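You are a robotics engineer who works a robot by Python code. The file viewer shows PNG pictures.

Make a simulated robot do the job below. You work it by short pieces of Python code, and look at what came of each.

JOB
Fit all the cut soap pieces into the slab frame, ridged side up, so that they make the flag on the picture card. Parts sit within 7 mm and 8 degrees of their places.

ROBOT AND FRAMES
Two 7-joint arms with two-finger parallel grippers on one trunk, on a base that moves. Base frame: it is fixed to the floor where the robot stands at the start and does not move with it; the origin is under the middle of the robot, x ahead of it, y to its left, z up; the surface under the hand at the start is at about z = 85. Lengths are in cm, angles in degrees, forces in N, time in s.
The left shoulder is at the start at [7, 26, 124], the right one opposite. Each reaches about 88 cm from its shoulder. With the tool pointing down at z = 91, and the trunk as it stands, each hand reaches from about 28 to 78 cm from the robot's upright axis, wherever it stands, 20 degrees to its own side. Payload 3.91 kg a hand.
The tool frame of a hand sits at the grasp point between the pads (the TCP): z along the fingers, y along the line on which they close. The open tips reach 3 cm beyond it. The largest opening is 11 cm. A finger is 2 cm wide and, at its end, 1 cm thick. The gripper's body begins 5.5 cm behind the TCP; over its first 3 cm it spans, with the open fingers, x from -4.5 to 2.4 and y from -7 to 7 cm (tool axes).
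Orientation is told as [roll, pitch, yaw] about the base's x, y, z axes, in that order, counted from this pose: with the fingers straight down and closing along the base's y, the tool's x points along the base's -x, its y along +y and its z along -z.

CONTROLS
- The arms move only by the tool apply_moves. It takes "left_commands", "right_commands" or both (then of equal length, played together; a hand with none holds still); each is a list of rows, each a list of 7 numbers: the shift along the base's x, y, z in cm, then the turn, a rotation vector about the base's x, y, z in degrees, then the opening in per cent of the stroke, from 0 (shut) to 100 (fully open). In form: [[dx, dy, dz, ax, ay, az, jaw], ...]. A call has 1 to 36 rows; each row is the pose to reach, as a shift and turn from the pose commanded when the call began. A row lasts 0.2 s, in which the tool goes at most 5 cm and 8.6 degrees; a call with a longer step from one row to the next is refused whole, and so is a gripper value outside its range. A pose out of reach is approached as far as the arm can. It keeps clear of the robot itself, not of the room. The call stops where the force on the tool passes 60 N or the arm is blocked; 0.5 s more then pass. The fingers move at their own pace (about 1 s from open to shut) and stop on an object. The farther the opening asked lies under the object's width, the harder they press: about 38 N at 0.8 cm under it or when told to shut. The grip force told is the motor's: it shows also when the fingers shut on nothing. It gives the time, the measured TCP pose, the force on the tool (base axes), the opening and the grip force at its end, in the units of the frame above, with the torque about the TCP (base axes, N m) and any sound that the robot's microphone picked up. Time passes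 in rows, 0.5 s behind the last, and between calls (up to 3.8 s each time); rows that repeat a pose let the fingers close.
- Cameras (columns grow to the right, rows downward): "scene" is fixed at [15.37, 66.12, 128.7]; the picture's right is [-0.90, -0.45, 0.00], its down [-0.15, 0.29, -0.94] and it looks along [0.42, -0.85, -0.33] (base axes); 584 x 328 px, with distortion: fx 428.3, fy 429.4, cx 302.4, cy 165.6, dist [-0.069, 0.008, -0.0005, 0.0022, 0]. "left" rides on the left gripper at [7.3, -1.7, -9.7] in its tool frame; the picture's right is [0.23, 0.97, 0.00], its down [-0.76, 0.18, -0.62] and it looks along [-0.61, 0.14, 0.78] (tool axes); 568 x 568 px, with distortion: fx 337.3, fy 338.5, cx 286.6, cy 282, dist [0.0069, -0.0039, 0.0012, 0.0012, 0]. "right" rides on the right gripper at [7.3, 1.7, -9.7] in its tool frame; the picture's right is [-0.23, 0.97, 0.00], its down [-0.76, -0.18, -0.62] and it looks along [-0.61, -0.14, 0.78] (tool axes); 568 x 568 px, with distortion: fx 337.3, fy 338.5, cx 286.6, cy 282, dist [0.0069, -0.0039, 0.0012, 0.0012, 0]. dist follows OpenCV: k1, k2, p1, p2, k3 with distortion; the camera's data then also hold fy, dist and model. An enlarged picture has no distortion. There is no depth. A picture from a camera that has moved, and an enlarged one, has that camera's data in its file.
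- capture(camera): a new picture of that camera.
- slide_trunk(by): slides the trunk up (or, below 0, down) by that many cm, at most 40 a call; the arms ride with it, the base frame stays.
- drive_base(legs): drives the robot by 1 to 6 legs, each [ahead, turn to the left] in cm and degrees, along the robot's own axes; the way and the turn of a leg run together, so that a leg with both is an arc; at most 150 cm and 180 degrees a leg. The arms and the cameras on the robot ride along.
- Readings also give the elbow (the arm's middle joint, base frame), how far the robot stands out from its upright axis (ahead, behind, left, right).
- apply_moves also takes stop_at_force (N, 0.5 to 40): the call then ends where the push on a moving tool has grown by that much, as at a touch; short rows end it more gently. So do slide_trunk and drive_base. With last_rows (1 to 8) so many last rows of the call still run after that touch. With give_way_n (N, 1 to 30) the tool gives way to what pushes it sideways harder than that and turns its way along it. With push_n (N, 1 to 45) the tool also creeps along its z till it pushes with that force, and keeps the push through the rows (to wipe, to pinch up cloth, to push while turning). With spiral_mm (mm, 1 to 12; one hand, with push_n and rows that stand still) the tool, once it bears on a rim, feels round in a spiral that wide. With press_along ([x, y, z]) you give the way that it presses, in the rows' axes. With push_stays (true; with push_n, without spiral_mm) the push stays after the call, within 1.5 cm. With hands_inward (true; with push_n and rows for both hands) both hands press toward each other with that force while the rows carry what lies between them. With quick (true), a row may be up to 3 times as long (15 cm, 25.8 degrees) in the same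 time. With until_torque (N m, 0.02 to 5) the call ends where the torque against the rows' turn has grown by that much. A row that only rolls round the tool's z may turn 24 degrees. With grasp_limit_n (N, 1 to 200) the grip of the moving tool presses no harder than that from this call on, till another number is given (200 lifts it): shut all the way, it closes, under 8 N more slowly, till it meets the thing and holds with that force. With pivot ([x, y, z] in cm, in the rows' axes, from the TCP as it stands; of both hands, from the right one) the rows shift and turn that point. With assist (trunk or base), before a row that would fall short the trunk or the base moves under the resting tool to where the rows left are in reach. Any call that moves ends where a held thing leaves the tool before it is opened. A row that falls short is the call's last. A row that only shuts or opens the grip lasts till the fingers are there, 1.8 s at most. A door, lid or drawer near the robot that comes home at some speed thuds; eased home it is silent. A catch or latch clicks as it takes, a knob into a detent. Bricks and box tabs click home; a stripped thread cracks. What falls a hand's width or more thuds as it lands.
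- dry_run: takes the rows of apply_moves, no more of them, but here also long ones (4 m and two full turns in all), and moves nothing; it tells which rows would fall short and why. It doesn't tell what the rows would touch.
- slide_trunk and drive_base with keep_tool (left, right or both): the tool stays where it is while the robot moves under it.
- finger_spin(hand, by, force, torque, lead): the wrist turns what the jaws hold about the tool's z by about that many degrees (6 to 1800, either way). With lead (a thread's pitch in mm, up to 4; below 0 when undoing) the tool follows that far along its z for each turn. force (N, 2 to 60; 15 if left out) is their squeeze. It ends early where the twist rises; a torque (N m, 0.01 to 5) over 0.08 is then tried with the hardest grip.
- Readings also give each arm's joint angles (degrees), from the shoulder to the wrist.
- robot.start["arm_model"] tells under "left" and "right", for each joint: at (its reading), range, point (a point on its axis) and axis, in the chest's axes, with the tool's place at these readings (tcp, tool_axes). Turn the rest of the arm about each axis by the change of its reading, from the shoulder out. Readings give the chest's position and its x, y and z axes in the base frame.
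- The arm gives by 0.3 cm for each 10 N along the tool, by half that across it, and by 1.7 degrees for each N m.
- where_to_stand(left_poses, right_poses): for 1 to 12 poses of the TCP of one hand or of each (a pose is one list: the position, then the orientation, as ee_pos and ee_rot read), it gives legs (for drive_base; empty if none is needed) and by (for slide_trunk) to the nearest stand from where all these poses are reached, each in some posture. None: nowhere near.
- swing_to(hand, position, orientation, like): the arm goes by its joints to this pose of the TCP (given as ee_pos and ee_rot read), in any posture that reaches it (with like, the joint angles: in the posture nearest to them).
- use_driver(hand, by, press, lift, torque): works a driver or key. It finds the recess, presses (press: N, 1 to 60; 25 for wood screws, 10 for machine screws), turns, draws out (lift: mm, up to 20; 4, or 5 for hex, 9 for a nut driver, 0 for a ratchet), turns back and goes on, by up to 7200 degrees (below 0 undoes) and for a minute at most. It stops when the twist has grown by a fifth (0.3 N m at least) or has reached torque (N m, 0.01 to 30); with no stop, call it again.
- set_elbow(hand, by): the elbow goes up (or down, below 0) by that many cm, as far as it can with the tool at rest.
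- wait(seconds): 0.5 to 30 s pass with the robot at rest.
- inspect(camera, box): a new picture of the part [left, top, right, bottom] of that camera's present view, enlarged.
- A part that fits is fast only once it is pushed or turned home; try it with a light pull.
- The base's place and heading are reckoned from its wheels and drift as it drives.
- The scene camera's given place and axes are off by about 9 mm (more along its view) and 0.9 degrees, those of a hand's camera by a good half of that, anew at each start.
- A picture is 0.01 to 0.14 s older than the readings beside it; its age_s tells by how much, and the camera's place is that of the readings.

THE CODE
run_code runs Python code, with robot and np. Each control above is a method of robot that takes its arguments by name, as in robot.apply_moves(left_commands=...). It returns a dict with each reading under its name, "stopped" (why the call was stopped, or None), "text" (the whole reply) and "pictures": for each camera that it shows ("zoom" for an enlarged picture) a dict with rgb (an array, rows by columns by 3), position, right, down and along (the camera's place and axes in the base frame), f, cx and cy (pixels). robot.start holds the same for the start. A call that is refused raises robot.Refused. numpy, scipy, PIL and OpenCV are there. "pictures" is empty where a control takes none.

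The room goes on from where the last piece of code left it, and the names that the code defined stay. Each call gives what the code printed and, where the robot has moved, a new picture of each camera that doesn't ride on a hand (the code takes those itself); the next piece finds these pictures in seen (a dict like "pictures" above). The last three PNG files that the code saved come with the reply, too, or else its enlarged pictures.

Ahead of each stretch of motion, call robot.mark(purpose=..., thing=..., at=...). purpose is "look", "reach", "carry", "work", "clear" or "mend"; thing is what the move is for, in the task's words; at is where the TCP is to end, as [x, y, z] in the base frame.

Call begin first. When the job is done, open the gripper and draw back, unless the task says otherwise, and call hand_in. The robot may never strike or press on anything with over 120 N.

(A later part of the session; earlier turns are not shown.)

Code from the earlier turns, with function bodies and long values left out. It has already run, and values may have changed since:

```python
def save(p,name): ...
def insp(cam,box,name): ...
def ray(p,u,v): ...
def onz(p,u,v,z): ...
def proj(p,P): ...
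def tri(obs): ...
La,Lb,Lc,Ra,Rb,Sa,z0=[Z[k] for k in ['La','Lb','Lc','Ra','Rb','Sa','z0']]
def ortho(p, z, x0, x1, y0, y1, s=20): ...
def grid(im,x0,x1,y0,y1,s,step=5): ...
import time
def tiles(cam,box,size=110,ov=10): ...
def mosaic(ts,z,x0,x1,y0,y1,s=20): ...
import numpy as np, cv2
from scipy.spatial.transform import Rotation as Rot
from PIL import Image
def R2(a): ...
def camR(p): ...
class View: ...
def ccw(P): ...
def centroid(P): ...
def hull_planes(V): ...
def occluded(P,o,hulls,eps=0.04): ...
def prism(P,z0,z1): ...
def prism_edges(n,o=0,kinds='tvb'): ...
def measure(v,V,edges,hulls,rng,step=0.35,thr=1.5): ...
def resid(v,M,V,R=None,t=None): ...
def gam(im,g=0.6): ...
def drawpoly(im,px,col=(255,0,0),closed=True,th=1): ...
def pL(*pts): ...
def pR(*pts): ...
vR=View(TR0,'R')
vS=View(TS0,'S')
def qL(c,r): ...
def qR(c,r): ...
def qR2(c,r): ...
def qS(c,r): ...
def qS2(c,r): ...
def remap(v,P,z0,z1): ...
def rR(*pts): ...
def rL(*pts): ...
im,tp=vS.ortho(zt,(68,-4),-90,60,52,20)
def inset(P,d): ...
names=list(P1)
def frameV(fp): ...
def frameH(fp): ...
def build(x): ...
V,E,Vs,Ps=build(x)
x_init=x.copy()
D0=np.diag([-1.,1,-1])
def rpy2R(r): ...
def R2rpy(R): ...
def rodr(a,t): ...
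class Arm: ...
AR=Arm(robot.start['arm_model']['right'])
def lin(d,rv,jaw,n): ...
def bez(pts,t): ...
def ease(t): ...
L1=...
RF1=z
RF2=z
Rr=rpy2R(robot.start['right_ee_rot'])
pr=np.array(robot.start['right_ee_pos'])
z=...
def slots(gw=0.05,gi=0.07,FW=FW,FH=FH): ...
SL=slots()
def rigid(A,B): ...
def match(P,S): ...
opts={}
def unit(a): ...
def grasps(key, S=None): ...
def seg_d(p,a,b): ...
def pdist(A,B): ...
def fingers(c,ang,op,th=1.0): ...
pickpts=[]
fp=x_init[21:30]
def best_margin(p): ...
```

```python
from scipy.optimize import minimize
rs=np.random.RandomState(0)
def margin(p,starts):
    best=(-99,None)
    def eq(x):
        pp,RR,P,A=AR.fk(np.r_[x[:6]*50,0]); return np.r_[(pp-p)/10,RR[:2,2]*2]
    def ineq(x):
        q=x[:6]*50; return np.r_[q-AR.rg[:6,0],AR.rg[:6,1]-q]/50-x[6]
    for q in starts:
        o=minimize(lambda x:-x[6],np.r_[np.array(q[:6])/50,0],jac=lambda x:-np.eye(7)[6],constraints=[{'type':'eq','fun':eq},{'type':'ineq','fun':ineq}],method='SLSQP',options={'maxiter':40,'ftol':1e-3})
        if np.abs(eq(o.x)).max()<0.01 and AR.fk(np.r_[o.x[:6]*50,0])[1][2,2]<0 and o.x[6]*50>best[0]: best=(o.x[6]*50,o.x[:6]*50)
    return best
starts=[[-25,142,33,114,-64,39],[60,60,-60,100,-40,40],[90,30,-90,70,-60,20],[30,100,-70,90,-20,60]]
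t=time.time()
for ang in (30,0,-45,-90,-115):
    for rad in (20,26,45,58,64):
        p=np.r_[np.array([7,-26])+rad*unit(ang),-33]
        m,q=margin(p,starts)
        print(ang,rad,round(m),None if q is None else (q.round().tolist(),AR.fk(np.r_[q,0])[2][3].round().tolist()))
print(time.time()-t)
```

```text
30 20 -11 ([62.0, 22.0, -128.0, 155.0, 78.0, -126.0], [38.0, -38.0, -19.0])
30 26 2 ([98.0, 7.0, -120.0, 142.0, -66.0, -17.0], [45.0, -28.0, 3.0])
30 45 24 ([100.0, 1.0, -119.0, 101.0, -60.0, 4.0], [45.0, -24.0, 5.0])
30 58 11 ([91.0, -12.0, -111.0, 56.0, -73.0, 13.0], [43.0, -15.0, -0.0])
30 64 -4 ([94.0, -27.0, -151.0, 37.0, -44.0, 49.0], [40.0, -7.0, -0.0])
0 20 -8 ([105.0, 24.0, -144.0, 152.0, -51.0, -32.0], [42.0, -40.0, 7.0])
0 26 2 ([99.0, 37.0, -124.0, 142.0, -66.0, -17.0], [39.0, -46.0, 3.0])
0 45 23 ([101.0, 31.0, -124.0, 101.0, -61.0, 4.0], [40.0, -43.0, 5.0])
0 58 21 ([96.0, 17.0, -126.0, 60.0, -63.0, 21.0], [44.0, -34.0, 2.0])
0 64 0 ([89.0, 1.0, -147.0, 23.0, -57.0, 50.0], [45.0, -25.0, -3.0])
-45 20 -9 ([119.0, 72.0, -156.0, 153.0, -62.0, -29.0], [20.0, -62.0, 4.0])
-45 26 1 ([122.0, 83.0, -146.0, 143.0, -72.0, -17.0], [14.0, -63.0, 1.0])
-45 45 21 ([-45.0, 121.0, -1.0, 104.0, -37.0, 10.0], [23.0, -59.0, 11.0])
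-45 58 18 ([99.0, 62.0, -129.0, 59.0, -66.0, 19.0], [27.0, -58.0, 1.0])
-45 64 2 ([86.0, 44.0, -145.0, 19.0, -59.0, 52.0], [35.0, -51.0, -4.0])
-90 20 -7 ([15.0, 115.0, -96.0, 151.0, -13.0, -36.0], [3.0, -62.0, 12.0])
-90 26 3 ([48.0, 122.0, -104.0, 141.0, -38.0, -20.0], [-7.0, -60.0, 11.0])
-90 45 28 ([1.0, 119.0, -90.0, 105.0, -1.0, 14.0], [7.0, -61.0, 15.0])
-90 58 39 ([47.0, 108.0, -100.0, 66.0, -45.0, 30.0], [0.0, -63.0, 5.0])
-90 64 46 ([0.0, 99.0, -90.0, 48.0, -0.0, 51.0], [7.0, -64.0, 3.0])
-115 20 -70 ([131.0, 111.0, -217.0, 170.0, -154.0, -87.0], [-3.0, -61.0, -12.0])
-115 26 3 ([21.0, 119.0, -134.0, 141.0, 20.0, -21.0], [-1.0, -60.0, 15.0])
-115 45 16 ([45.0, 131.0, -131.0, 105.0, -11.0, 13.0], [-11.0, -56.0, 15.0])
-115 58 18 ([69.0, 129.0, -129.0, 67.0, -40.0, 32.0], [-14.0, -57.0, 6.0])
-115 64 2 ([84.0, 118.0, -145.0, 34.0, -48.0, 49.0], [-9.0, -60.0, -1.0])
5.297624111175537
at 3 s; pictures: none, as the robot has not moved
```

```python
z=robot.inspect(camera='scene',box=[340,0,470,80])['pictures']['zoom']; 
im=gam(z['rgb']).copy()
for P in ([7.3,1.7,-9.7],[10,1.7,-9.7],[0,0,0],[0,5.5,3],[0,-5.5,3]):
    q,_=vS.norm(pr+Rr@P); u=q[0]*z['f']+[z['cx'],z['cy']]; cv2.circle(im,tuple(int(a) for a in u),3,(255,0,0),-1)
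Image.fromarray(im).save('a.png')
def qz(z,u,v): return np.array([(u-z['cx'])/z['f'],(v-z['cy'])/z['f']])
# card plane from its bottom edge and the flag's centre
b1=vS.backz(qz(Sa,136,196),85.3)[0]; b2=vS.backz(qz(Sa,262,158),85.3)[0]
def tri2(obs):
    A=np.zeros((3,3));b=np.zeros(3)
    for v,q in obs:
        d=v.R@np.r_[q,1]; d/=np.linalg.norm(d); M=np.eye(3)-np.outer(d,d); A+=M;b+=M@v.t
    return np.linalg.solve(A,b)
cc=tri2([(vR,qz(Rb,78,431)),(vS,qz(Sa,183,122))]); nn=np.cross(b2-b1,cc-b1)
tops=[]
for u,v in [(89,67),(219,39)]:
    d=vS.R@np.r_[qz(Sa,u,v),1]; tops.append(vS.t+d*((b1-vS.t)@nn)/(d@nn))
print(b1.round(1),b2.round(1),cc.round(1),np.round(tops,1))
CARD=np.array([b1,b2,tops[1],tops[0]])
```

```text
[ 57.  -61.1  85.3] [ 47.3 -84.3  85.3] [ 55.  -72.7  92. ] [[ 63.6 -60.7 100.5]
 [ 54.2 -83.6 100.9]]
at 3 s; pictures: a.png
```

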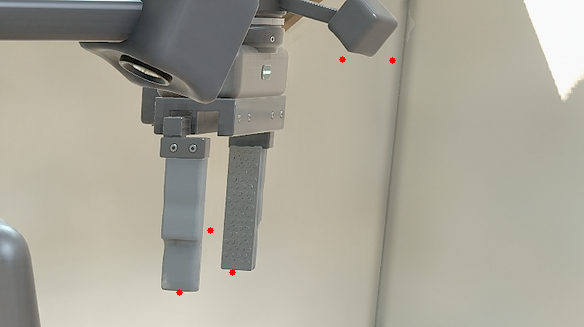

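```python
src3=r'''
def T4(R,t):
    T=np.eye(4);T[:3,:3]=R;T[:3,3]=t;return T
def ap(T,P): return np.atleast_2d(P)@T[:3,:3].T+T[:3,3]
def inv(T): return T4(T[:3,:3].T,-T[:3,:3].T@T[:3,3])
def dT(c): return T4(Rot.from_rotvec(np.radians(c[3:6])).as_matrix(),c[:3])
def lT(T): return np.r_[T[:3,3],Rot.from_matrix(T[:3,:3]).as_rotvec(degrees=True)]
def Rz(a): return Rot.from_euler('z',a,degrees=True).as_matrix()
def wrap(a): return (a+180)%360-180
def rounded(pts,rads):
    pts=[np.array(p,float) for p in pts]; out=[pts[0]]
    def line(a,b): return [a+(b-a)*t for t in np.linspace(0,1,max(2,int(np.linalg.norm(b-a)/0.1)))[1:]]
    for i in range(1,len(pts)-1):
        a,b,c=pts[i-1],pts[i],pts[i+1]; r1,r2=rads[i-1]
        p=b+(a-b)/np.linalg.norm(a-b)*min(r1,np.linalg.norm(out[-1]-b)); q=b+(c-b)/np.linalg.norm(c-b)*min(r2,np.linalg.norm(c-b)*(1 if i==len(pts)-2 else .5))
        out+=line(out[-1],p); out+=[bez([p,b,q],t) for t in np.linspace(0,1,80)[1:]]
    out+=line(out[-1],pts[-1]); return np.array(out)
def plan(pts,rads,yaw1,jaw1,free0=0.,free1=0.,v0=1.6,v1=1.4,vmax=4.7,tilt1=None,jaw_from=0.):
    """rows from the commanded pose CM; yaw turns between arc lengths free0 and L-free1"""
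    P=rounded([CM['p']]+list(pts),rads); ds=np.r_[0,np.linalg.norm(np.diff(P,axis=0),axis=1)]; S=np.cumsum(ds); L=S[-1]
    u=np.clip((S-free0)/max(L-free1-free0,1e-6),0,1); u=0.7*u+0.3*(3*u*u-2*u**3)
    yaw=CM['yaw']+(yaw1-CM['yaw'])*u
    vl=np.minimum(vmax,np.minimum(np.sqrt(v0**2+2.4*S),np.sqrt(v1**2+2.0*(L-S))))
    C=np.cumsum(np.maximum(ds/vl,np.abs(np.r_[0,np.diff(yaw)])/8.2))+np.arange(len(S))*1e-9; n=max(1,int(np.ceil(C[-1])))
    t1=CM['tilt'] if tilt1 is None else np.array(tilt1,float)
    R0=cmR(CM['yaw'],CM['tilt']); rows=[]
    for c in np.linspace(0,C[-1],n+1)[1:]:
        p=np.array([np.interp(c,C,P[:,i]) for i in range(3)]); uu=np.interp(c,C,u); dy=(yaw1-CM['yaw'])*uu
        rv=Rot.from_matrix(cmR(CM['yaw']+dy,CM['tilt']+(t1-CM['tilt'])*uu)@R0.T).as_rotvec(degrees=True)
        if abs(rv[2]-dy)>180: rv=rv-360*rv/np.linalg.norm(rv)
        j=jaw1 if np.interp(c,C,S)>jaw_from else CM['jaw']
        rows.append([float(a) for a in np.r_[p-CM['p'],rv,j]])
    return dict(rows=rows,p=P[-1].copy(),yaw=yaw1,jaw=jaw1,tilt=t1)
def cmR(yaw,tilt): return Rot.from_rotvec(np.radians([tilt[0],tilt[1],0])).as_matrix()@Rz(yaw)@D0
def brief(r):
    p=np.array(r['right_ee_pos']); R=rpy2R(r['right_ee_rot'])
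    e=Rot.from_matrix(R@cmR(CM['yaw'],CM['tilt']).T).as_rotvec(degrees=True)
    print('t',r['time'],'stopped',r['stopped'],'pos',p,'rot',r['right_ee_rot'],'err',(p-CM['p']).round(2),e.round(2),'F',r['right_ft_force'],'T',r['right_torque'],'open',r['right_opening'],r['right_finger_force'],'q',r['right_joint angles'],'chest',r['chest position'])
    for k in r:
        if k not in KNOWN: print('   ',k,':',r[k])
KNOWN=set(robot.start.keys())|{'left joints allow a turn about the tool\'s z of','right joints allow a turn about the tool\'s z of'}
def run(pl,**kw):
    global LAST
    r=robot.apply_moves(right_commands=pl['rows'],**kw); LAST=r
    CM.update(p=pl['p'].copy(),yaw=pl['yaw'],jaw=pl['jaw'],tilt=np.array(pl['tilt'],float)); brief(r)
    if r['stopped']:
        CM['p']=np.array(r['right_ee_pos']); CM['yaw']+=wrap(r['right_ee_rot'][2]-CM['yaw'])
    return r
def dry(pl):
    r=robot.dry_run(right_commands=pl['rows']); ok='every row is in reach' in r['text']
    if not ok: print(r['text'])
    return ok
def jawp(cm): return float(np.clip(cm/11*100,0,100))
def shoot(name,size=200):
    ts=[robot.inspect(camera='right',box=[x,y,x+size,y+size])['pictures']['zoom'] for y in (0,185) for x in (0,184,368)]
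    v=View(ts,name); v.masks=[BODY]; v.op=LAST['right_opening']; v.read=T4(rpy2R(LAST['right_ee_rot']),LAST['right_ee_pos']); v.cmd=T4(cmR(CM['yaw'],CM['tilt']),CM['p'])
    v.C0=T4(v.R0,v.t0); VIEWS[name]=v; return v
def flat(v,sc=1.8):
    a,b=np.meshgrid((np.arange(int(568*sc))/sc-286.6)/337.3,(np.arange(int(385*sc))/sc-282)/337.3)
    return v.render(np.stack([a,b],-1)),lambda P:(v.norm(P)[0]*337.3+[286.6,282])*sc
'''
open('mot.py','w').write(src3); exec(src3)
VIEWS={}; LAST=robot.start
BODY=(np.array([(-20,385),(15,368),(62,368),(75,372),(470,314),(480,304),(590,296),(590,600),(-20,600)])-[286.6,282])/337.3
CM=dict(p=np.array([44.83,-36.48,119.9]),yaw=0.,jaw=100.,tilt=np.zeros(2))
MOUNT=inv(T4(np.array(robot.start['arm_model']['right']['tool_axes']).T,pr))@T4(vR.R0,vR.t0)
print(MOUNT.round(4)); print((inv(T4(Rr,pr))@T4(vR.R0,vR.t0)).round(4))
ASSIGN={'Kq4':('Kq',-1,1),'Kq3':('Kq',1,-1),'Kq1':('Kq',1,1),'Kq2':('Kq',-1,-1),'Gt4':('Gt',1,1),'Gt2':('Gt',-1,-1),'Gt3':('Gt',-1,1),'Gt1':('Gt',1,-1),
'Gq1':('Gq',-1,-1),'Gq4':('Gq',1,1),'Gq3':('Gq',1,-1),'Gq2':('Gq',-1,1),'Kt1':('Kt',1,0),'Kt2':('Kt',-1,0),'Y1':('Y',-1,1),'Y3':('Y',1,-1),'Y2':('Y',1,1),'Y4':('Y',-1,-1),'YD':('YD',0,0)}
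HP=2.72; ZT=x_init[18]
# piece pose: flag coords (top face at z=0) -> model
POSE={}
for n in names:
    th,t,e=match(Ps[n],SL[ASSIGN[n]]); POSE[n]=T4(Rz(th),np.r_[t,ZT])
c,a,w,lab=grasps(ASSIGN['Kq4'])[0]; g=ap(POSE['Kq4'],np.r_[c,0])[0]; print(g)
pl=plan([[49.5,-9,105],np.r_[g[:2],96.0]],[(14,7)],105.5,jawp(7.4),free1=2)
print(len(pl['rows']),dry(pl)); print(np.round(pl['rows'],1))
```

```text
[[-2.2670e-01 -7.6230e-01 -6.0620e-01  7.3448e+00]
 [ 9.7400e-01 -1.7810e-01 -1.4030e-01  1.6122e+00]
 [-1.0000e-03 -6.2220e-01  7.8290e-01 -9.7852e+00]
 [ 0.0000e+00  0.0000e+00  0.0000e+00  1.0000e+00]]
[[-2.2710e-01 -7.6080e-01 -6.0790e-01  7.3671e+00]
 [ 9.7390e-01 -1.7920e-01 -1.3960e-01  1.6030e+00]
 [-2.7000e-03 -6.2380e-01  7.8160e-01 -9.7700e+00]
 [ 0.0000e+00  0.0000e+00  0.0000e+00  1.0000e+00]]
[49.81622565 -7.91100829 88.15935267]
right hand would fall short: row 7, 8, 9, 10, 11, 12, 13, 14, 15 (row 7: joint 2, 5 at its end (1 is at the shoulder); short by 2.3 cm and 7.0 degrees; another posture of the arm reaches the last pose; with assist the robot looks for a place from which the rows are in reach)
15 False
[[  0.3   1.9  -1.    0.    0.    4.6  67.3]
 [  0.8   4.6  -2.5   0.    0.   12.1  67.3]
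 [  1.2   7.1  -3.9   0.    0.   20.1  67.3]
 [  1.6   9.5  -5.1   0.    0.   28.1  67.3]
 [  2.   11.7  -6.4   0.    0.   36.1  67.3]
 [  2.4  13.9  -7.5   0.    0.   44.1  67.3]
 [  2.7  16.   -8.7   0.    0.   52.1  67.3]
 [  3.1  18.1  -9.9   0.    0.   60.1  67.3]
 [  3.4  20.2 -11.3   0.    0.   68.1  67.3]
 [  3.8  22.2 -12.8   0.    0.   76.1  67.3]
 [  4.1  24.2 -14.6   0.    0.   84.1  67.3]
 [  4.5  26.1 -16.7   0.    0.   92.1  67.3]
 [  4.8  27.7 -19.5   0.    0.  100.   67.3]
 [  4.9  28.4 -22.1   0.    0.  105.5  67.3]
 [  5.   28.6 -23.9   0.    0.  105.5  67.3]]
at 3 s; pictures: scene
```

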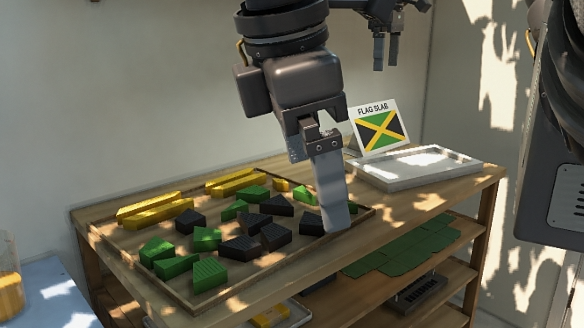

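```python
chest=np.array([0,-0.09,123.93])
tgt=np.r_[g[:2],101.0]
m,q6=margin(tgt-chest,[[100,20,-120,105,-60,5]]); print(m,q6)
for q7 in (-120,0,120):
    q,e,el=AR.ik(tgt-chest,rpy2R([0,0,105.5]),np.r_[q6,q7]); print(q.round(),e,el.round())
    if e<0.1: qB=q
q0=np.array(robot.start['right_joint angles'])
for t in np.linspace(0,1,11):
    p,R,P,A=AR.fk(q0+(qB-q0)*t); print(round(t,1),(p+chest).round(),R[:,2].round(2),(P[3]+chest).round())
```

```text
26.02541072952547 [ 114.40279784    7.20030671 -120.97458927  102.84266791  -57.97458927
   17.78697942]
[ 150.  -23. -147.  105.   34.   47. -172.] 34.06974257224764 [ 26. -10.  28.]
[ 109.   10. -112.  102.  -68.   15.   76.] 0.00962438613676124 [ 43. -29.  11.]
[ 117.    6. -126.  103.  -52.   19.   80.] 0.006624868953802942 [ 42. -27.  16.]
0.0 [ 45. -37. 120.] [-0. -0. -1.] [ 23. -48. 151.]
0.1 [ 42. -46. 120.] [ 0.12  0.14 -0.98] [ 15. -55. 147.]
0.2 [ 40. -50. 115.] [ 0.21  0.31 -0.92] [  9. -60. 140.]
0.3 [ 40. -50. 109.] [ 0.26  0.5  -0.83] [  8. -63. 131.]
0.4 [ 42. -44. 103.] [ 0.24  0.67 -0.71] [ 11. -64. 123.]
0.5 [ 45. -35. 100.] [ 0.13  0.78 -0.61] [ 18. -62. 117.]
0.6 [ 47. -24. 100.] [-0.03  0.82 -0.57] [ 26. -58. 115.]
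0.7 [ 47. -14. 100.] [-0.19  0.75 -0.63] [ 34. -51. 117.]
0.8 [ 46.  -8. 100.] [-0.26  0.58 -0.77] [ 40. -44. 123.]
0.9 [ 47.  -6. 100.] [-0.21  0.32 -0.93] [ 43. -36. 131.]
1.0 [ 50.  -8. 101.] [ 0. -0. -1.] [ 42. -27. 140.]
at 3 s; pictures: none, as the robot has not moved
```

```python
tgt=np.r_[g[:2],98.5]
robot.mark(purpose='reach',thing='black trapezoid soap piece',at=[float(g[0]),float(g[1]),90.1])
r=robot.swing_to(hand='right',position=tgt.tolist(),orientation=[0,0,105.5],like=[108,14,-118,102,-62,12,78]); LAST=r
CM.update(p=tgt.copy(),yaw=105.5); brief(r)
v=shoot('Kq4_pre')
im,tp=flat(v); im=gam(im,.8)
for n in names: drawpoly(im,tp(ap(POSE[n],np.c_[SL[ASSIGN[n]],np.zeros(len(SL[ASSIGN[n]]))])))
Image.fromarray(im).save('a.png')
```

```text
Traceback (most recent call last):
  File "code23", line 4, in <module>
    r=robot.swing_to(hand='right',position=tgt.tolist(),orientation=[0,0,105.5],like=[108,14,-118,102,-62,12,78]); LAST=r
Refused: it found no way there; nothing moved
at 3 s; pictures: scene
```

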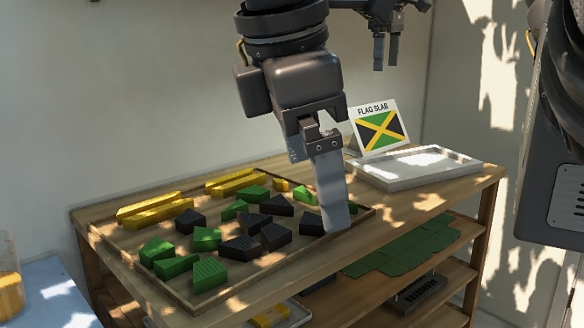

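```python
def family(p,R,q,n=60,stepd=4):
    out=[]
    for sg in (1,-1):
        qq,e,el=AR.ik(p,R,q); prev=None
        for k in range(n):
            pp,RR,P,A=AR.fk(qq); J=np.r_[np.cross(A,pp-P).T,20*A.T]; nv=np.linalg.svd(J)[2][-1]
            if prev is None: nv=nv*sg*np.sign(nv[2])
            elif nv@prev<0: nv=-nv
            prev=nv; q2=qq+nv*stepd
            if (q2<AR.rg[:,0]+1).any() or (q2>AR.rg[:,1]-1).any(): break
            qq,e,el=AR.ik(p,R,q2)
            if e>0.1: break
            out.append(qq.copy())
    return sorted(out,key=lambda q:q[2])
def swing_stats(q0,q1):
    Pp=np.array([AR.fk(q0+(q1-q0)*t)[0] for t in np.linspace(0,1,41)])
    return round(max(seg_d(p,Pp[0],Pp[-1]) for p in Pp),1), round(min(Pp[0,2],Pp[-1,2])-Pp[:,2].min(),1)
for z in (98.5,103,108):
    F=family(np.r_[g[:2],z]-chest,rpy2R([0,0,105.5]),qB)
    for q in F[::3]: print(z,q.round(),swing_stats(q0,q))
```

```text
98.5 [ 123.   -4. -144.  105.  -29.   21.   87.] (np.float64(17.5), np.float64(1.9))
98.5 [ 120.   -0. -138.  104.  -38.   20.   84.] (np.float64(18.1), np.float64(1.5))
98.5 [ 117.    3. -131.  103.  -46.   18.   82.] (np.float64(18.6), np.float64(1.3))
98.5 [ 112.    7. -122.  102.  -57.   15.   78.] (np.float64(19.5), np.float64(1.3))
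98.5 [ 108.    9. -115.  101.  -65.   13.   76.] (np.float64(20.3), np.float64(2.0))
98.5 [ 103.   10. -108.  100.  -72.   10.   74.] (np.float64(21.0), np.float64(2.8))
98.5 [  99.   11. -101.   99.  -80.    7.   72.] (np.float64(21.9), np.float64(3.6))
103 [ 130.   -3. -144.  106.  -28.   26.   88.] (np.float64(15.8), np.float64(2.1))
103 [ 127.    0. -138.  105.  -37.   25.   85.] (np.float64(16.3), np.float64(1.8))
103 [ 123.    3. -131.  104.  -45.   23.   83.] (np.float64(16.8), np.float64(1.6))
103 [ 118.    7. -122.  103.  -56.   21.   79.] (np.float64(17.6), np.float64(2.3))
103 [ 114.    9. -116.  102.  -64.   19.   77.] (np.float64(18.3), np.float64(3.0))
103 [ 110.   10. -109.  101.  -72.   16.   75.] (np.float64(19.0), np.float64(3.7))
103 [ 105.   11. -101.  100.  -79.   13.   73.] (np.float64(19.8), np.float64(4.5))
108 [ 136.   -3. -144.  105.  -27.   33.   89.] (np.float64(14.5), np.float64(2.6))
108 [ 133.    0. -138.  105.  -35.   31.   86.] (np.float64(15.0), np.float64(2.8))
108 [ 130.    3. -131.  104.  -44.   30.   83.] (np.float64(15.5), np.float64(3.3))
108 [ 126.    6. -125.  104.  -52.   28.   80.] (np.float64(16.0), np.float64(3.8))
108 [ 121.    9. -116.  102.  -63.   25.   77.] (np.float64(16.8), np.float64(4.6))
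108 [ 116.   10. -109.  101.  -71.   23.   75.] (np.float64(17.4), np.float64(5.2))
108 [ 112.   11. -102.  100.  -79.   20.   73.] (np.float64(18.0), np.float64(5.9))
at 3 s; pictures: none, as the robot has not moved
```

```python
tgt=np.r_[g[:2],101.5]
robot.mark(purpose='reach',thing='black trapezoid soap piece',at=[float(g[0]),float(g[1]),90.1])
r=robot.swing_to(hand='right',position=tgt.tolist(),orientation=[0,0,105.5],like=[122,2,-133,104,-43,22,83]); LAST=r
CM.update(p=tgt.copy(),yaw=105.5); brief(r)
v=shoot('Kq4_pre')
im,tp=flat(v); im=gam(im,.8)
for n in names: drawpoly(im,tp(ap(POSE[n],np.c_[SL[ASSIGN[n]],np.zeros(len(SL[ASSIGN[n]]))])))
Image.fromarray(im).save('a.png')
```

```text
Traceback (most recent call last):
  File "code25", line 4, in <module>
    r=robot.swing_to(hand='right',position=tgt.tolist(),orientation=[0,0,105.5],like=[122,2,-133,104,-43,22,83]); LAST=r
Refused: it found no way there; nothing moved
at 3 s; pictures: scene
```

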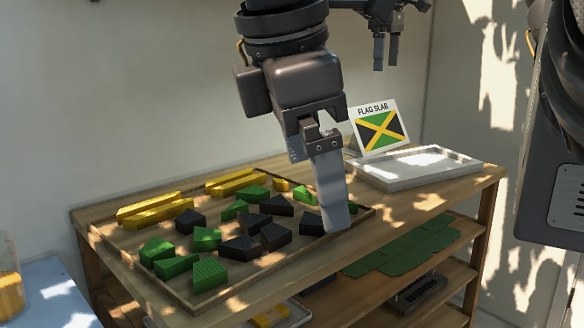

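```python
sols=[]
Rg=rpy2R([0,0,105.5])
for k in range(300):
    q=AR.rg[:,0]+rs.rand(7)*(AR.rg[:,1]-AR.rg[:,0]); q,e,el=AR.ik(tgt-chest,Rg,q,it=50)
    if e<0.05 and all(np.abs(q-s_).max()>18 for s_ in sols): sols.append(q)
for q in sorted(sols,key=lambda q:q[0]): print(q.round(),(AR.fk(q)[2][3]+chest).round(),swing_stats(q0,q))
for pts in ([[40,-45,105],np.r_[g[:2],98]],[[33,-60,108],[45,-30,102],np.r_[g[:2],98]],[[28,-60,100],[40,-30,100],np.r_[g[:2],98]],[[45,-8,122],np.r_[g[:2],98]]):
    pl=plan(pts,[(8,8)]*(len(pts)-1),105.5,jawp(7.4),free1=2); print(len(pl['rows']),dry(pl))
```

```text
[101.  12. -99. 100. -82.  10.  72.] [ 44. -31. 131.] (np.float64(20.7), np.float64(4.4))
[ 117.    6. -124.  103.  -55.   19.   80.] [ 42. -28. 139.] (np.float64(18.1), np.float64(1.8))
[ 126.   -1. -141.  105.  -33.   24.   86.] [ 39. -23. 144.] (np.float64(16.7), np.float64(1.8))
right hand would fall short: row 11, 12, 13, 14, 15, 16 (row 11: joint 1, 2 at its end (1 is at the shoulder); short by 0.7 cm and 1.0 degrees; another posture of the arm reaches the last pose; with assist the robot looks for a place from which the rows are in reach)
16 False
right hand would fall short: row 15, 16, 17, 18, 19 (row 15: joint 1, 2 at its end (1 is at the shoulder); short by 3.6 cm and 5.0 degrees; another posture of the arm reaches the last pose; with assist the robot looks for a place from which the rows are in reach)
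19 False
right hand would fall short: row 17, 18, 19, 20, 21 (row 17: joint 1, 2 at its end (1 is at the shoulder); short by 4.7 cm and 5.0 degrees; another posture of the arm reaches the last pose; with assist the robot looks for a place from which the rows are in reach)
21 False
right hand would fall short: row 5, 6, 7, 8, 9, 10, 11, 12, 13, 14, 15, 16 (row 5: joint 2, 5 at its end (1 is at the shoulder); short by 2.4 cm and 5.0 degrees; another posture of the arm reaches the last pose; with assist the robot looks for a place from which the rows are in reach)
16 False
at 3 s; pictures: scene
```

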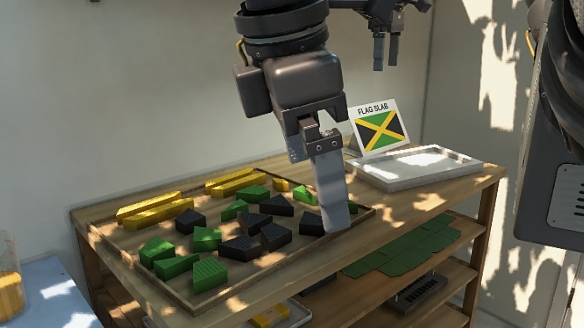

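```python
robot.mark(purpose='reach',thing='black trapezoid soap piece',at=[float(g[0]),float(g[1]),90.1])
done=False
for z in (101.5,106,111,116):
    tgt=np.r_[g[:2],z]
    try:
        r=robot.swing_to(hand='right',position=tgt.tolist(),orientation=[0,0,105.5]); done=True; break
    except robot.Refused as e: print(z,e)
if done:
    LAST=r; CM.update(p=tgt.copy(),yaw=105.5); brief(r)
    v=shoot('Kq4_pre')
    im,tp=flat(v); im=gam(im,.8)
    for n in names: drawpoly(im,tp(ap(POSE[n],np.c_[SL[ASSIGN[n]],np.zeros(len(SL[ASSIGN[n]]))])))
    Image.fromarray(im).save('a.png')
```

```text
101.5 it found no way there; nothing moved
106 it found no way there; nothing moved
111 it found no way there; nothing moved
116 it found no way there; nothing moved
at 3 s; pictures: scene
```

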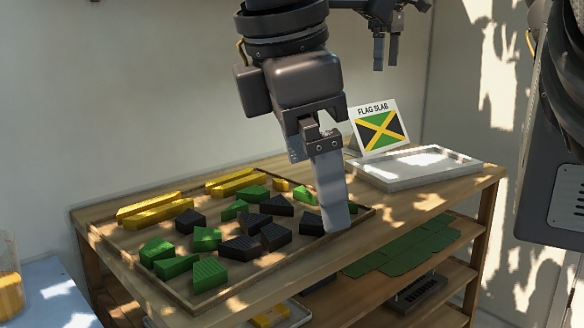

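```python
def swing_stats(q0,q1):
    T=np.linspace(0,1,31); Fk=[AR.fk(q0+(q1-q0)*t) for t in T]; Pp=np.array([f[0] for f in Fk])
    return [round(float(a),1) for a in (max(seg_d(p,Pp[0],Pp[-1]) for p in Pp), np.linalg.norm(Pp-(Pp[0]+np.outer(T,Pp[-1]-Pp[0])),axis=1).max(), min(Pp[0,2],Pp[-1,2])-Pp[:,2].min(), max(np.degrees(np.arccos(-f[1][2,2])) for f in Fk),Pp[:,2].min()+chest[2])]
for P in ([49.8,-7.9,101.5],[49.8,-7.9,116],[48,-20,105],[45,-35,105],[45,-35,115],[42,-48,103],[42,-48,112],[36,-57,103],[36,-57,112],[30,-60,108]):
    P=np.array(P,float); m,q6=margin(P-chest,[[110,50,-130,105,-55,15]])
    q,e,el=AR.ik(P-chest,rpy2R([0,0,90]),np.r_[q6,60])
    F=family(P-chest,rpy2R([0,0,90]),q,n=25)
    for q in [F[0],F[len(F)//2],F[-1]]: print(P,q.round(),swing_stats(q0,q))
```

```text
code28:4: RuntimeWarning: invalid value encountered in arccos
  return [round(float(a),1) for a in (max(seg_d(p,Pp[0],Pp[-1]) for p in Pp), np.linalg.norm(Pp-(Pp[0]+np.outer(T,Pp[-1]-Pp[0])),axis=1).max(), min(Pp[0,2],Pp[-1,2])-Pp[:,2].min(), max(np.degrees(np.arccos(-f[1][2,2])) for f in Fk),Pp[:,2].min()+chest[2])]
[ 49.8  -7.9 101.5] [ 128.   -4. -146.  105.  -26.   24.  104.] [16.3, 21.0, 2.1, nan, 99.4]
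[ 49.8  -7.9 101.5] [ 117.    6. -124.  103.  -54.   19.   95.] [18.1, 23.4, 1.8, nan, 99.7]
[ 49.8  -7.9 101.5] [101.  12. -98. 100. -83.  10.  88.] [20.8, 26.5, 4.4, nan, 97.1]
[ 49.8  -7.9 116. ] [ 146.   -3. -146.  103.  -22.   44.  105.] [13.3, 20.0, 6.5, nan, 109.5]
[ 49.8  -7.9 116. ] [ 136.    6. -126.  101.  -52.   40.   94.] [14.8, 22.2, 7.5, nan, 108.5]
[ 49.8  -7.9 116. ] [ 121.   11. -101.   96.  -82.   30.   85.] [16.7, 25.1, 9.4, nan, 106.6]
[ 48. -20. 105.] [ 132.   16. -144.  117.  -39.   21.   91.] [16.8, 19.3, 3.2, nan, 101.8]
[ 48. -20. 105.] [ 122.   25. -124.  115.  -60.   18.   87.] [18.0, 21.0, 3.5, nan, 101.5]
[ 48. -20. 105.] [ 108.   30. -101.  114.  -82.   13.   84.] [19.5, 22.8, 4.4, nan, 100.6]
[ 45. -35. 105.] [ 134.   42. -144.  121.  -56.   17.   69.] [19.0, 19.0, 5.1, nan, 99.9]
[ 45. -35. 105.] [ 124.   49. -125.  121.  -72.   15.   67.] [20.1, 20.1, 4.5, nan, 100.5]
[ 45. -35. 105.] [ 115.   52. -110.  120.  -82.   13.   67.] [20.6, 20.6, 4.1, nan, 100.9]
[ 45. -35. 115.] [ 148.   39. -144.  118.  -61.   32.   66.] [18.5, 18.6, 9.1, nan, 105.9]
[ 45. -35. 115.] [ 141.   44. -131.  117.  -73.   30.   65.] [19.3, 19.3, 8.7, nan, 106.3]
[ 45. -35. 115.] [ 135.   47. -119.  117.  -82.   28.   64.] [19.8, 19.9, 8.4, nan, 106.6]
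[ 42. -48. 103.] [ 137.   63. -145.  115.  -71.   13.   45.] [16.7, 19.9, 4.9, nan, 98.1]
[ 42. -48. 103.] [ 130.   66. -133.  114.  -78.   11.   44.] [17.4, 20.3, 4.2, nan, 98.8]
[ 42. -48. 103.] [ 126.   67. -127.  114.  -82.   11.   43.] [17.6, 20.5, 3.8, nan, 99.2]
[ 42. -48. 112.] [ 147.   60. -141.  113.  -82.   24.   42.] [12.9, 19.7, 8.4, nan, 103.6]
[ 42. -48. 112.] [ 147.   60. -141.  113.  -82.   24.   42.] [12.9, 19.7, 8.4, nan, 103.6]
[ 42. -48. 112.] [ 147.   60. -141.  113.  -82.   24.   42.] [12.9, 19.7, 8.4, nan, 103.6]
Traceback (most recent call last):
  File "code28", line 9, in <module>
    for q in [F[0],F[len(F)//2],F[-1]]: print(P,q.round(),swing_stats(q0,q))
              ~^^^
IndexError: list index out of range
at 3 s; pictures: none, as the robot has not moved
```

```python
def drypath(wps):
    rows=[list(np.array(p[:3],float)-CM['p'])+[0,0,p[3]-CM['yaw'],70] for p in wps]
    rows=[[float(a) for a in r] for r in rows]
    return robot.dry_run(right_commands=rows)['text']
def polar(a,r,z,yaw): return [7+r*np.cos(np.radians(a)),-26+r*np.sin(np.radians(a)),z,yaw]
for amin,rad in [(-60,35),(-70,35),(-70,50),(-90,40),(-90,55),(-105,45),(-120,45),(-120,56)]:
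    wps=[polar(-30,40,108,30),polar(-50,rad,100,50)]+[polar(a,rad,97,60) for a in np.linspace(-55,amin,4)]+[polar(a,rad if a<-50 else 45,98,80) for a in np.linspace(amin,15,9)[1:]]
    print(amin,rad,drypath(wps)[:150])
```

```text
-60 35 right hand would fall short: row 13, 14 (row 13: joint 1, 2 at its end (1 is at the shoulder); short by 6.8 cm and 0.0 degrees; another posture of the
-70 35 right hand would fall short: row 13, 14 (row 13: joint 1, 2 at its end (1 is at the shoulder); short by 5.7 cm and 0.0 degrees; another posture of the
-70 50 right hand would fall short: row 13, 14 (row 13: joint 1, 2 at its end (1 is at the shoulder); short by 5.7 cm and 0.0 degrees; another posture of the
-90 40 right hand would fall short: row 13, 14 (row 13: joint 1, 2 at its end (1 is at the shoulder); short by 3.5 cm and 0.0 degrees; another posture of the
-90 55 right hand would fall short: row 13, 14 (row 13: joint 1, 2 at its end (1 is at the shoulder); short by 3.6 cm and 0.0 degrees; another posture of the
-105 45 right hand would fall short: row 13, 14 (row 13: joint 1, 2 at its end (1 is at the shoulder); short by 2.1 cm and 0.0 degrees; another posture of the
-120 45 right hand would fall short: row 13, 14 (row 13: joint 1, 2 at its end (1 is at the shoulder); short by 0.9 cm and 0.0 degrees; another posture of the
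-120 56 right hand would fall short: row 13, 14 (row 13: joint 1, 2 at its end (1 is at the shoulder); short by 0.9 cm and 0.0 degrees; another posture of the
at 3 s; pictures: scene
```

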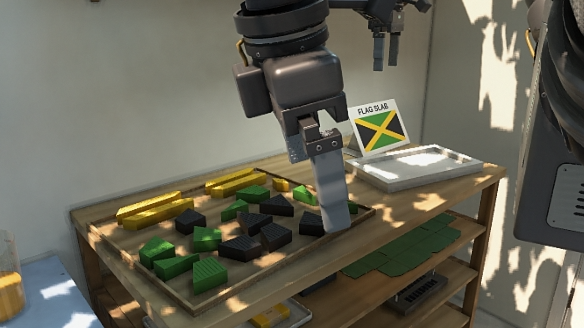

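```python
# all tool-down postures, by sweeping the self-motion without joint limits
class Free(Arm):
    pass
AF=Arm(robot.start['arm_model']['right']); AF.rg=np.array([[-720,720.]]*7)
def selfmotion(p,q,n=90,stepd=6):
    R=rpy2R([0,0,90]); qq,e,_=AF.ik(p,R,q,it=100); out=[]; prev=None
    if e>0.1: return np.zeros((0,7))
    for k in range(n):
        pp,RR,P,A=AF.fk(qq); J=np.r_[np.cross(A,pp-P).T,20*A.T]; nv=np.linalg.svd(J)[2][-1]
        if prev is not None and nv@prev<0: nv=-nv
        prev=nv; qq,e,_=AF.ik(p,R,qq+nv*stepd,it=10)
        if e<0.1: out.append(qq.copy())
    return np.array(out)
def allsol(p):
    S=[]
    for q in ([0,110,-90,100,0,14,0],[100,30,-120,100,-60,4,0],[60,40,0,80,0,-100,0]):
        S.append(selfmotion(p,q,n=110,stepd=8))
    S=np.concatenate(S); S2=S.copy(); S2[:,0]+=180; S2[:,1]=180-S2[:,1]; S2[:,2]+=180
    S=np.r_[S,S2]; mid=AR.rg.mean(1); S=(S-mid+180)%360-180+mid
    M=np.minimum(S-AR.rg[:,0],AR.rg[:,1]-S)[:,:6].min(1)
    return S,M
import matplotlib; matplotlib.use('Agg'); import matplotlib.pyplot as plt
t=time.time()
fig,ax=plt.subplots(2,3,figsize=(15,9))
for i,zr in enumerate((-28,-38)):
    for j,rad in enumerate((33,45,56)):
        for ang in range(30,-131,-10):
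            S,M=allsol(np.r_[np.array([7,-26])+rad*unit(ang),zr]); ok=M>0
            ax[i,j].scatter(ang+(S[ok,1]-90)/25,S[ok,0],c=S[ok,1],vmin=0,vmax=180,cmap='coolwarm',s=2+M[ok]*1.2)
        ax[i,j].set_title(f'z {zr} r {rad} (x: direction, y: j1, colour j2)'); ax[i,j].grid()
plt.tight_layout(); plt.savefig('a.png',dpi=80); print(time.time()-t)
```

```text
Traceback (most recent call last):
  File "code30", line 23, in <module>
    import matplotlib; matplotlib.use('Agg'); import matplotlib.pyplot as plt
    ^^^^^^^^^^^^^^^^^
ModuleNotFoundError: No module named 'matplotlib'
at 3 s; pictures: none, as the robot has not moved
```

```python
t=time.time()
im=np.full((1000,1560,3),255,np.uint8)
for i,zr in enumerate((-28,-38)):
    for j,rad in enumerate((33,45,56)):
        ox,oy=j*520,i*500
        cv2.putText(im,f'z{zr} r{rad}',(ox+200,oy+14),0,.5,(0,0,0),1)
        for q1 in (-60,0,60,120,170): cv2.putText(im,str(q1),(ox,oy+int(360-q1*1.9)),0,.4,(0,0,0),1)
        for ang in range(30,-131,-10):
            S,M=allsol(np.r_[np.array([7,-26])+rad*unit(ang),zr])
            X=ox+40+int((30-ang)*2.9); cv2.putText(im,str(ang),(X-12,oy+495),0,.33,(0,0,0),1)
            for q,m in zip(S[M>0],M[M>0]):
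                col=(255,0,0) if q[1]>90 else (0,0,255)
                if q[5]<-45: col=(0,170,0)
                cv2.circle(im,(int(X+(q[1]-90)/8),oy+int(360-q[0]*1.9)),int(1+min(m,30)/7),col,-1)
Image.fromarray(im).save('a.png'); print(time.time()-t)
```

```text
47.93112349510193
at 3 s; pictures: a.png
```

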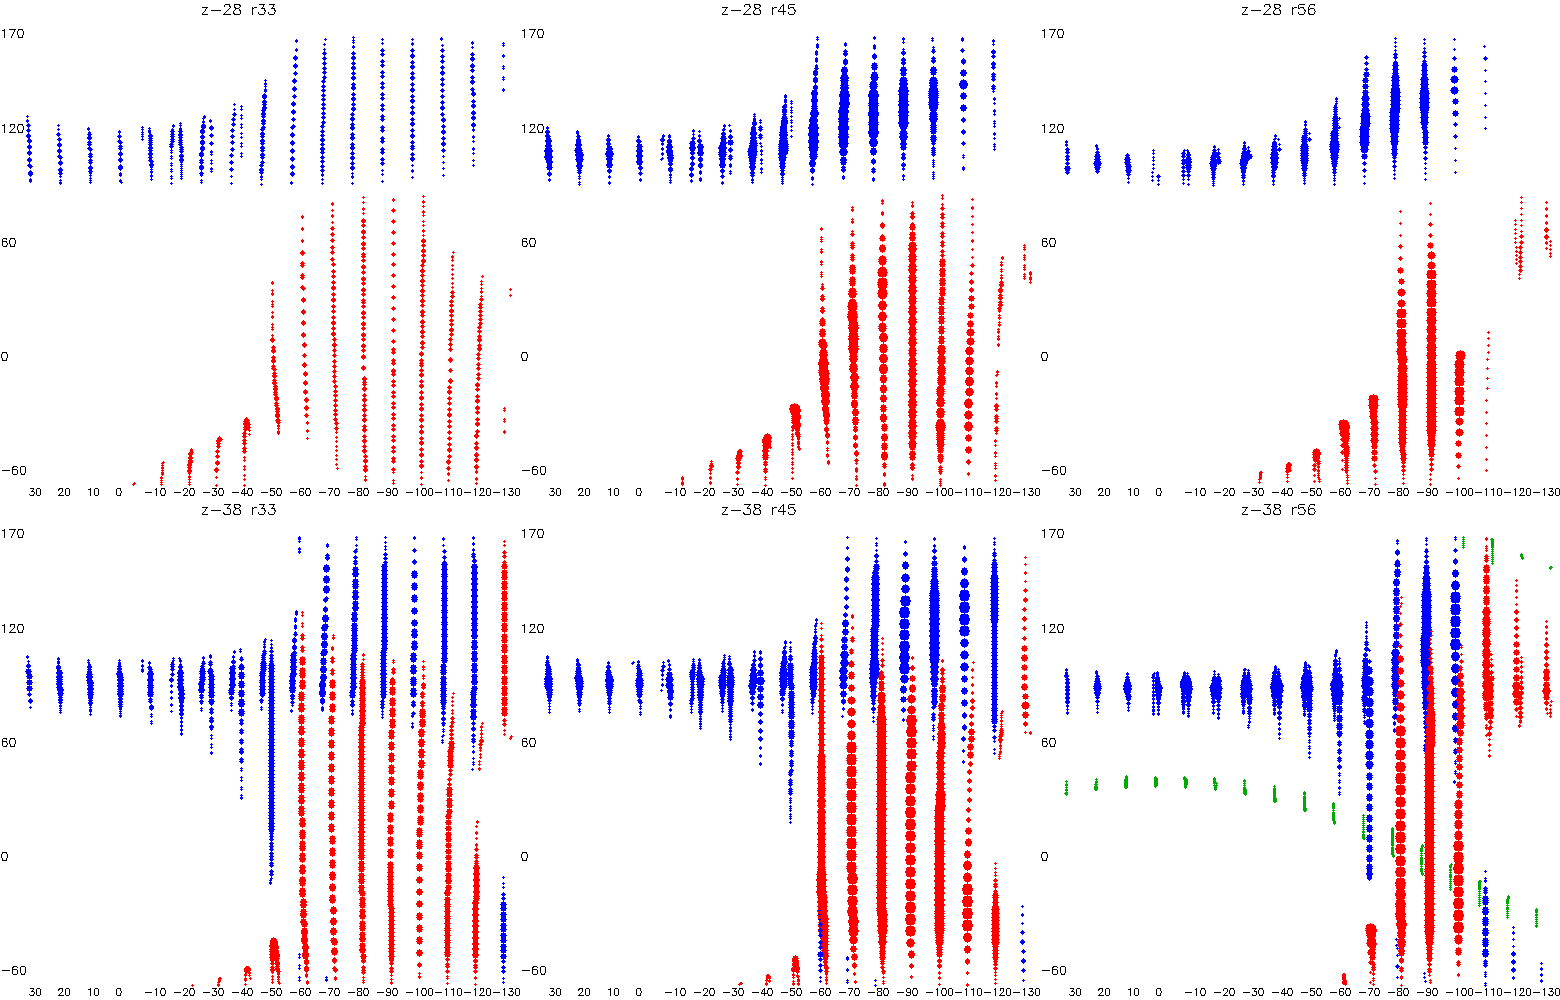

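```python
for z in (90,85,80):
  for amin,rad in [(-55,35),(-60,45),(-75,40),(-100,45)]:
    wps=[polar(-30,40,105,30),polar(-50,rad,z+3,50)]+[polar(a,rad,z,60) for a in np.linspace(-55,amin,4)]+[polar(a,rad if a<-50 else 45,z,80) for a in np.linspace(amin,15,9)[1:]]
    print(z,amin,rad,drypath(wps)[:130])
for P in ([40,-57,-28],[36,-57,-32],[32,-55,-32],[42,-50,-30]):
    P=np.array(P,float); S,M=allsol(P); 
    A_=S[(M>3)&(S[:,1]>90)&(S[:,0]<30)]; B_=S[(M>3)&(S[:,1]<90)&(S[:,2]<0)&(S[:,5]>-45)]
    if len(A_)==0 or len(B_)==0: print(P,len(A_),len(B_)); continue
    A_=A_[np.argsort(A_[:,2])]; B_=B_[np.argsort(B_[:,2])]
    for qa in (A_[0],A_[len(A_)//2],A_[-1]):
        for qb in (B_[0],B_[len(B_)//2],B_[-1]): print(P,qa.round()[:6],qb.round()[:6],swing_stats(qa,qb)[:3])
```

```text
90 -55 35 every row is in reach
90 -60 45 every row is in reach
90 -75 40 every row is in reach
90 -100 45 right hand would fall short: row 13, 14 (row 13: joint 1, 2 at its end (1 is at the shoulder); short by 10.4 cm and 0.0 degrees; a
85 -55 35 every row is in reach
85 -60 45 every row is in reach
85 -75 40 every row is in reach
85 -100 45 right hand would fall short: row 12, 13, 14 (row 12: joint 1, 2 at its end (1 is at the shoulder); short by 10.3 cm and 0.0 degree
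80 -55 35 right hand would fall short: row 7, 8, 9, 10, 11, 12, 13, 14 (row 7: joint 1 at its end (1 is at the shoulder); short by 3.8 cm an
80 -60 45 right hand would fall short: row 7, 8, 9, 10, 11, 12, 13, 14 (row 7: joint 1 at its end (1 is at the shoulder); short by 1.1 cm an
80 -75 40 every row is in reach
80 -100 45 right hand would fall short: row 10, 11, 12, 13, 14 (row 10: joint 1 at its end (1 is at the shoulder); short by 6.6 cm and 0.0 de
[ 40. -57. -28.] [-44. 144. -26. 107.  -5.  18.] [ 126.   75. -140.  102.  -73.    5.] [22.5, 22.5, 10.5]
[ 40. -57. -28.] [-44. 144. -26. 107.  -5.  18.] [ 117.   77. -128.  102.  -78.    4.] [22.0, 22.0, 9.1]
[ 40. -57. -28.] [-44. 144. -26. 107.  -5.  18.] [ 111.   78. -120.  101.  -80.    3.] [21.6, 21.6, 8.2]
[ 40. -57. -28.] [-38. 123.  -2. 106. -41.  14.] [ 126.   75. -140.  102.  -73.    5.] [14.4, 14.4, 8.0]
[ 40. -57. -28.] [-38. 123.  -2. 106. -41.  14.] [ 117.   77. -128.  102.  -78.    4.] [14.2, 14.2, 6.8]
[ 40. -57. -28.] [-38. 123.  -2. 106. -41.  14.] [ 111.   78. -120.  101.  -80.    3.] [14.1, 14.1, 6.1]
[ 40. -57. -28.] [-63. 103.  52. 102. -78.   4.] [ 126.   75. -140.  102.  -73.    5.] [8.3, 8.3, 5.8]
[ 40. -57. -28.] [-63. 103.  52. 102. -78.   4.] [ 117.   77. -128.  102.  -78.    4.] [8.4, 8.4, 4.8]
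[ 40. -57. -28.] [-63. 103.  52. 102. -78.   4.] [ 111.   78. -120.  101.  -80.    3.] [8.5, 8.5, 4.2]
[ 36. -57. -32.] [-50. 143. -31. 111.   3.  10.] [ 124.   81. -142.  107.  -71.   -1.] [21.7, 21.7, 8.0]
[ 36. -57. -32.] [-50. 143. -31. 111.   3.  10.] [  99.   84. -112.  107.  -77.   -3.] [19.7, 19.7, 5.1]
[ 36. -57. -32.] [-50. 143. -31. 111.   3.  10.] [ 78.  84. -88. 106. -81.  -4.] [17.5, 17.5, 3.2]
[ 36. -57. -32.] [-38. 118.  -5. 110. -40.   7.] [ 124.   81. -142.  107.  -71.   -1.] [11.2, 11.2, 5.3]
[ 36. -57. -32.] [-38. 118.  -5. 110. -40.   7.] [  99.   84. -112.  107.  -77.   -3.] [10.5, 10.5, 3.2]
[ 36. -57. -32.] [-38. 118.  -5. 110. -40.   7.] [ 78.  84. -88. 106. -81.  -4.] [9.5, 9.5, 1.9]
[ 36. -57. -32.] [-61.  98.  44. 107. -73.  -1.] [ 124.   81. -142.  107.  -71.   -1.] [4.7, 4.7, 3.3]
[ 36. -57. -32.] [-61.  98.  44. 107. -73.  -1.] [  99.   84. -112.  107.  -77.   -3.] [4.8, 4.8, 1.8]
[ 36. -57. -32.] [-61.  98.  44. 107. -73.  -1.] [ 78.  84. -88. 106. -81.  -4.] [4.8, 4.8, 1.1]
[ 32. -55. -32.] [-49. 144. -35. 119.   7.   3.] [ 128.   88. -141.  117.  -77.   -5.] [19.4, 19.4, 6.4]
[ 32. -55. -32.] [-49. 144. -35. 119.   7.   3.] [ 81.  89. -93. 117. -79.  -5.] [15.1, 15.1, 2.7]
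[ 32. -55. -32.] [-49. 144. -35. 119.   7.   3.] [ 41.  88. -52. 117. -81.  -6.] [10.0, 10.0, 0.8]
[ 32. -55. -32.] [-29. 114. -11. 119. -44.   1.] [ 128.   88. -141.  117.  -77.   -5.] [7.8, 7.8, 3.2]
[ 32. -55. -32.] [-29. 114. -11. 119. -44.   1.] [ 81.  89. -93. 117. -79.  -5.] [6.1, 6.2, 1.2]
[ 32. -55. -32.] [-29. 114. -11. 119. -44.   1.] [ 41.  88. -52. 117. -81.  -6.] [4.1, 4.1, 0.3]
[ 32. -55. -32.] [-60.  92.  47. 117. -78.  -5.] [ 128.   88. -141.  117.  -77.   -5.] [0.9, 0.9, 0.7]
[ 32. -55. -32.] [-60.  92.  47. 117. -78.  -5.] [ 81.  89. -93. 117. -79.  -5.] [0.9, 0.9, 0.2]
[ 32. -55. -32.] [-60.  92.  47. 117. -78.  -5.] [ 41.  88. -52. 117. -81.  -6.] [0.9, 0.9, 0.1]
[ 42. -50. -30.] [-48. 143. -10. 112. -16.  11.] [ 120.   66. -141.  109.  -65.    4.] [22.1, 22.1, 9.3]
[ 42. -50. -30.] [-48. 143. -10. 112. -16.  11.] [ 105.   71. -118.  108.  -75.    1.] [21.9, 21.9, 7.1]
[ 42. -50. -30.] [-48. 143. -10. 112. -16.  11.] [  95.   72. -103.  108.  -81.   -1.] [21.4, 21.4, 5.9]
[ 42. -50. -30.] [-48. 128.   9. 111. -40.   9.] [ 120.   66. -141.  109.  -65.    4.] [16.8, 16.8, 8.1]
[ 42. -50. -30.] [-48. 128.   9. 111. -40.   9.] [ 105.   71. -118.  108.  -75.    1.] [17.1, 17.1, 6.1]
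[ 42. -50. -30.] [-48. 128.   9. 111. -40.   9.] [  95.   72. -103.  108.  -81.   -1.] [16.9, 16.9, 5.0]
[ 42. -50. -30.] [-60. 114.  40. 109. -65.   4.] [ 120.   66. -141.  109.  -65.    4.] [13.0, 13.0, 7.2]
[ 42. -50. -30.] [-60. 114.  40. 109. -65.   4.] [ 105.   71. -118.  108.  -75.    1.] [13.6, 13.6, 5.2]
[ 42. -50. -30.] [-60. 114.  40. 109. -65.   4.] [  95.   72. -103.  108.  -81.   -1.] [13.7, 13.7, 4.2]
at 3 s; pictures: scene
```

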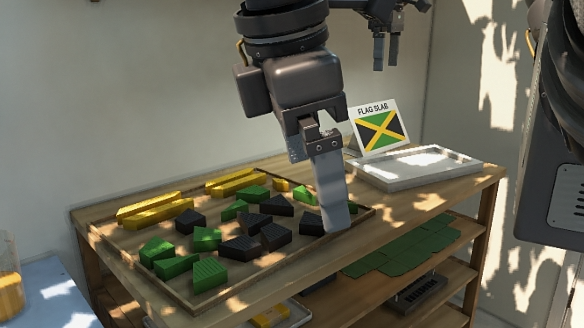

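```python
save_CM=dict(CM)
def chain(pls):
    # join plans made one after the other into one list of rows relative to the first start
    rows=[];p0,y0=pls[0][0]['p'],pls[0][0]['yaw']
    for cm,pl in pls:
        for r in pl['rows']: rows.append([float(a) for a in list(np.array(r[:3])+cm['p']-p0)+[0,0,r[5]+cm['yaw']-y0,r[6]]])
    return rows
for look in ([30,-61.5,90],[32,-60,90],[30,-58,90],[34,-60,90]):
    CM=dict(save_CM); a=(dict(CM),plan([[36,-55,101],look],[(10,8)],65,jawp(7.4)))
    CM.update(p=a[1]['p'],yaw=65,jaw=jawp(7.4)); b=(dict(CM),plan([[48,-35,90],np.r_[g[:2],87]],[(15,15)],105.5,jawp(7.4)))
    rows=chain([a,b]); print(look,len(rows),robot.dry_run(right_commands=rows)['text'][:200])
CM=dict(save_CM)
```

```text
[30, -61.5, 90] 26 every row is in reach
[32, -60, 90] 26 right hand would fall short: row 19, 20, 21, 22, 23, 24, 25, 26 (row 19: joint 1, 2 at its end (1 is at the shoulder); short by 0.5 cm and 0.0 degrees; another posture of the arm reaches the last pose
[30, -58, 90] 25 every row is in reach
[34, -60, 90] 25 right hand would fall short: row 19, 20, 21, 22, 23, 24, 25 (row 19: joint 1, 2 at its end (1 is at the shoulder); short by 3.4 cm and 3.0 degrees; another posture of the arm reaches the last pose; wi
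at 3 s; pictures: scene
```

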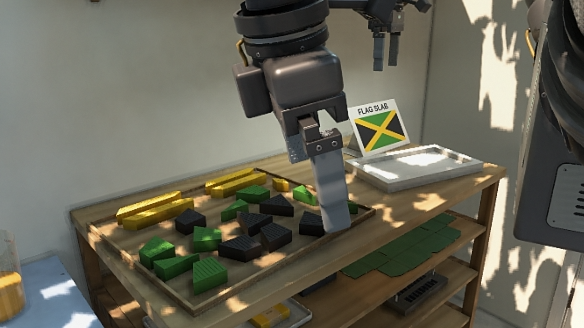

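```python
robot.mark(purpose='look',thing='slab frame, on the arc that turns the elbow forward',at=[29.5,-60.5,99])
r=robot.slide_trunk(by=9); LAST=r; CM['p']=CM['p']+[0,0,9]; brief(r)
pl=plan([[36,-55,110],[29.5,-60.5,99]],[(10,8)],65,jawp(7.4))
if dry(pl):
    r=run(pl); v=shoot('look')
    im,tp=flat(v); im=gam(im,.8); v.R,v.t=v.R0,v.t0
    FV=frameV(fp)
    for o in (0,4,8): drawpoly(im,tp(FV[o:o+4]))
    Image.fromarray(im).save('a.png')
```

```text
t 4.7 stopped None pos [ 44.96 -36.45 128.85] rot [-0.1, 0.1, 0.0] err [ 0.13  0.03 -0.05] [-0.1  0.1  0. ] F [0.4, 0.3, -0.7] T [0.0, 0.02, -0.01] open 10.98 0.0 q [-25.4, 142.1, 33.4, 114.1, -64.1, 39.0, 150.4] chest [0.1, 0.04, 132.95]
t 7.4 stopped None pos [ 29.42 -60.51  98.91] rot [0.0, 0.0, 64.8] err [-0.08 -0.01 -0.09] [ 0.   0.  -0.2] F [-0.7, -0.6, 0.5] T [-0.01, 0.01, -0.02] open 7.41 0.1 q [-2.2, 100.8, -28.9, 110.0, -57.3, 0.0, 42.7] chest [-0.07, -0.08, 132.75]
at 7 s; pictures: scene, a.png
```

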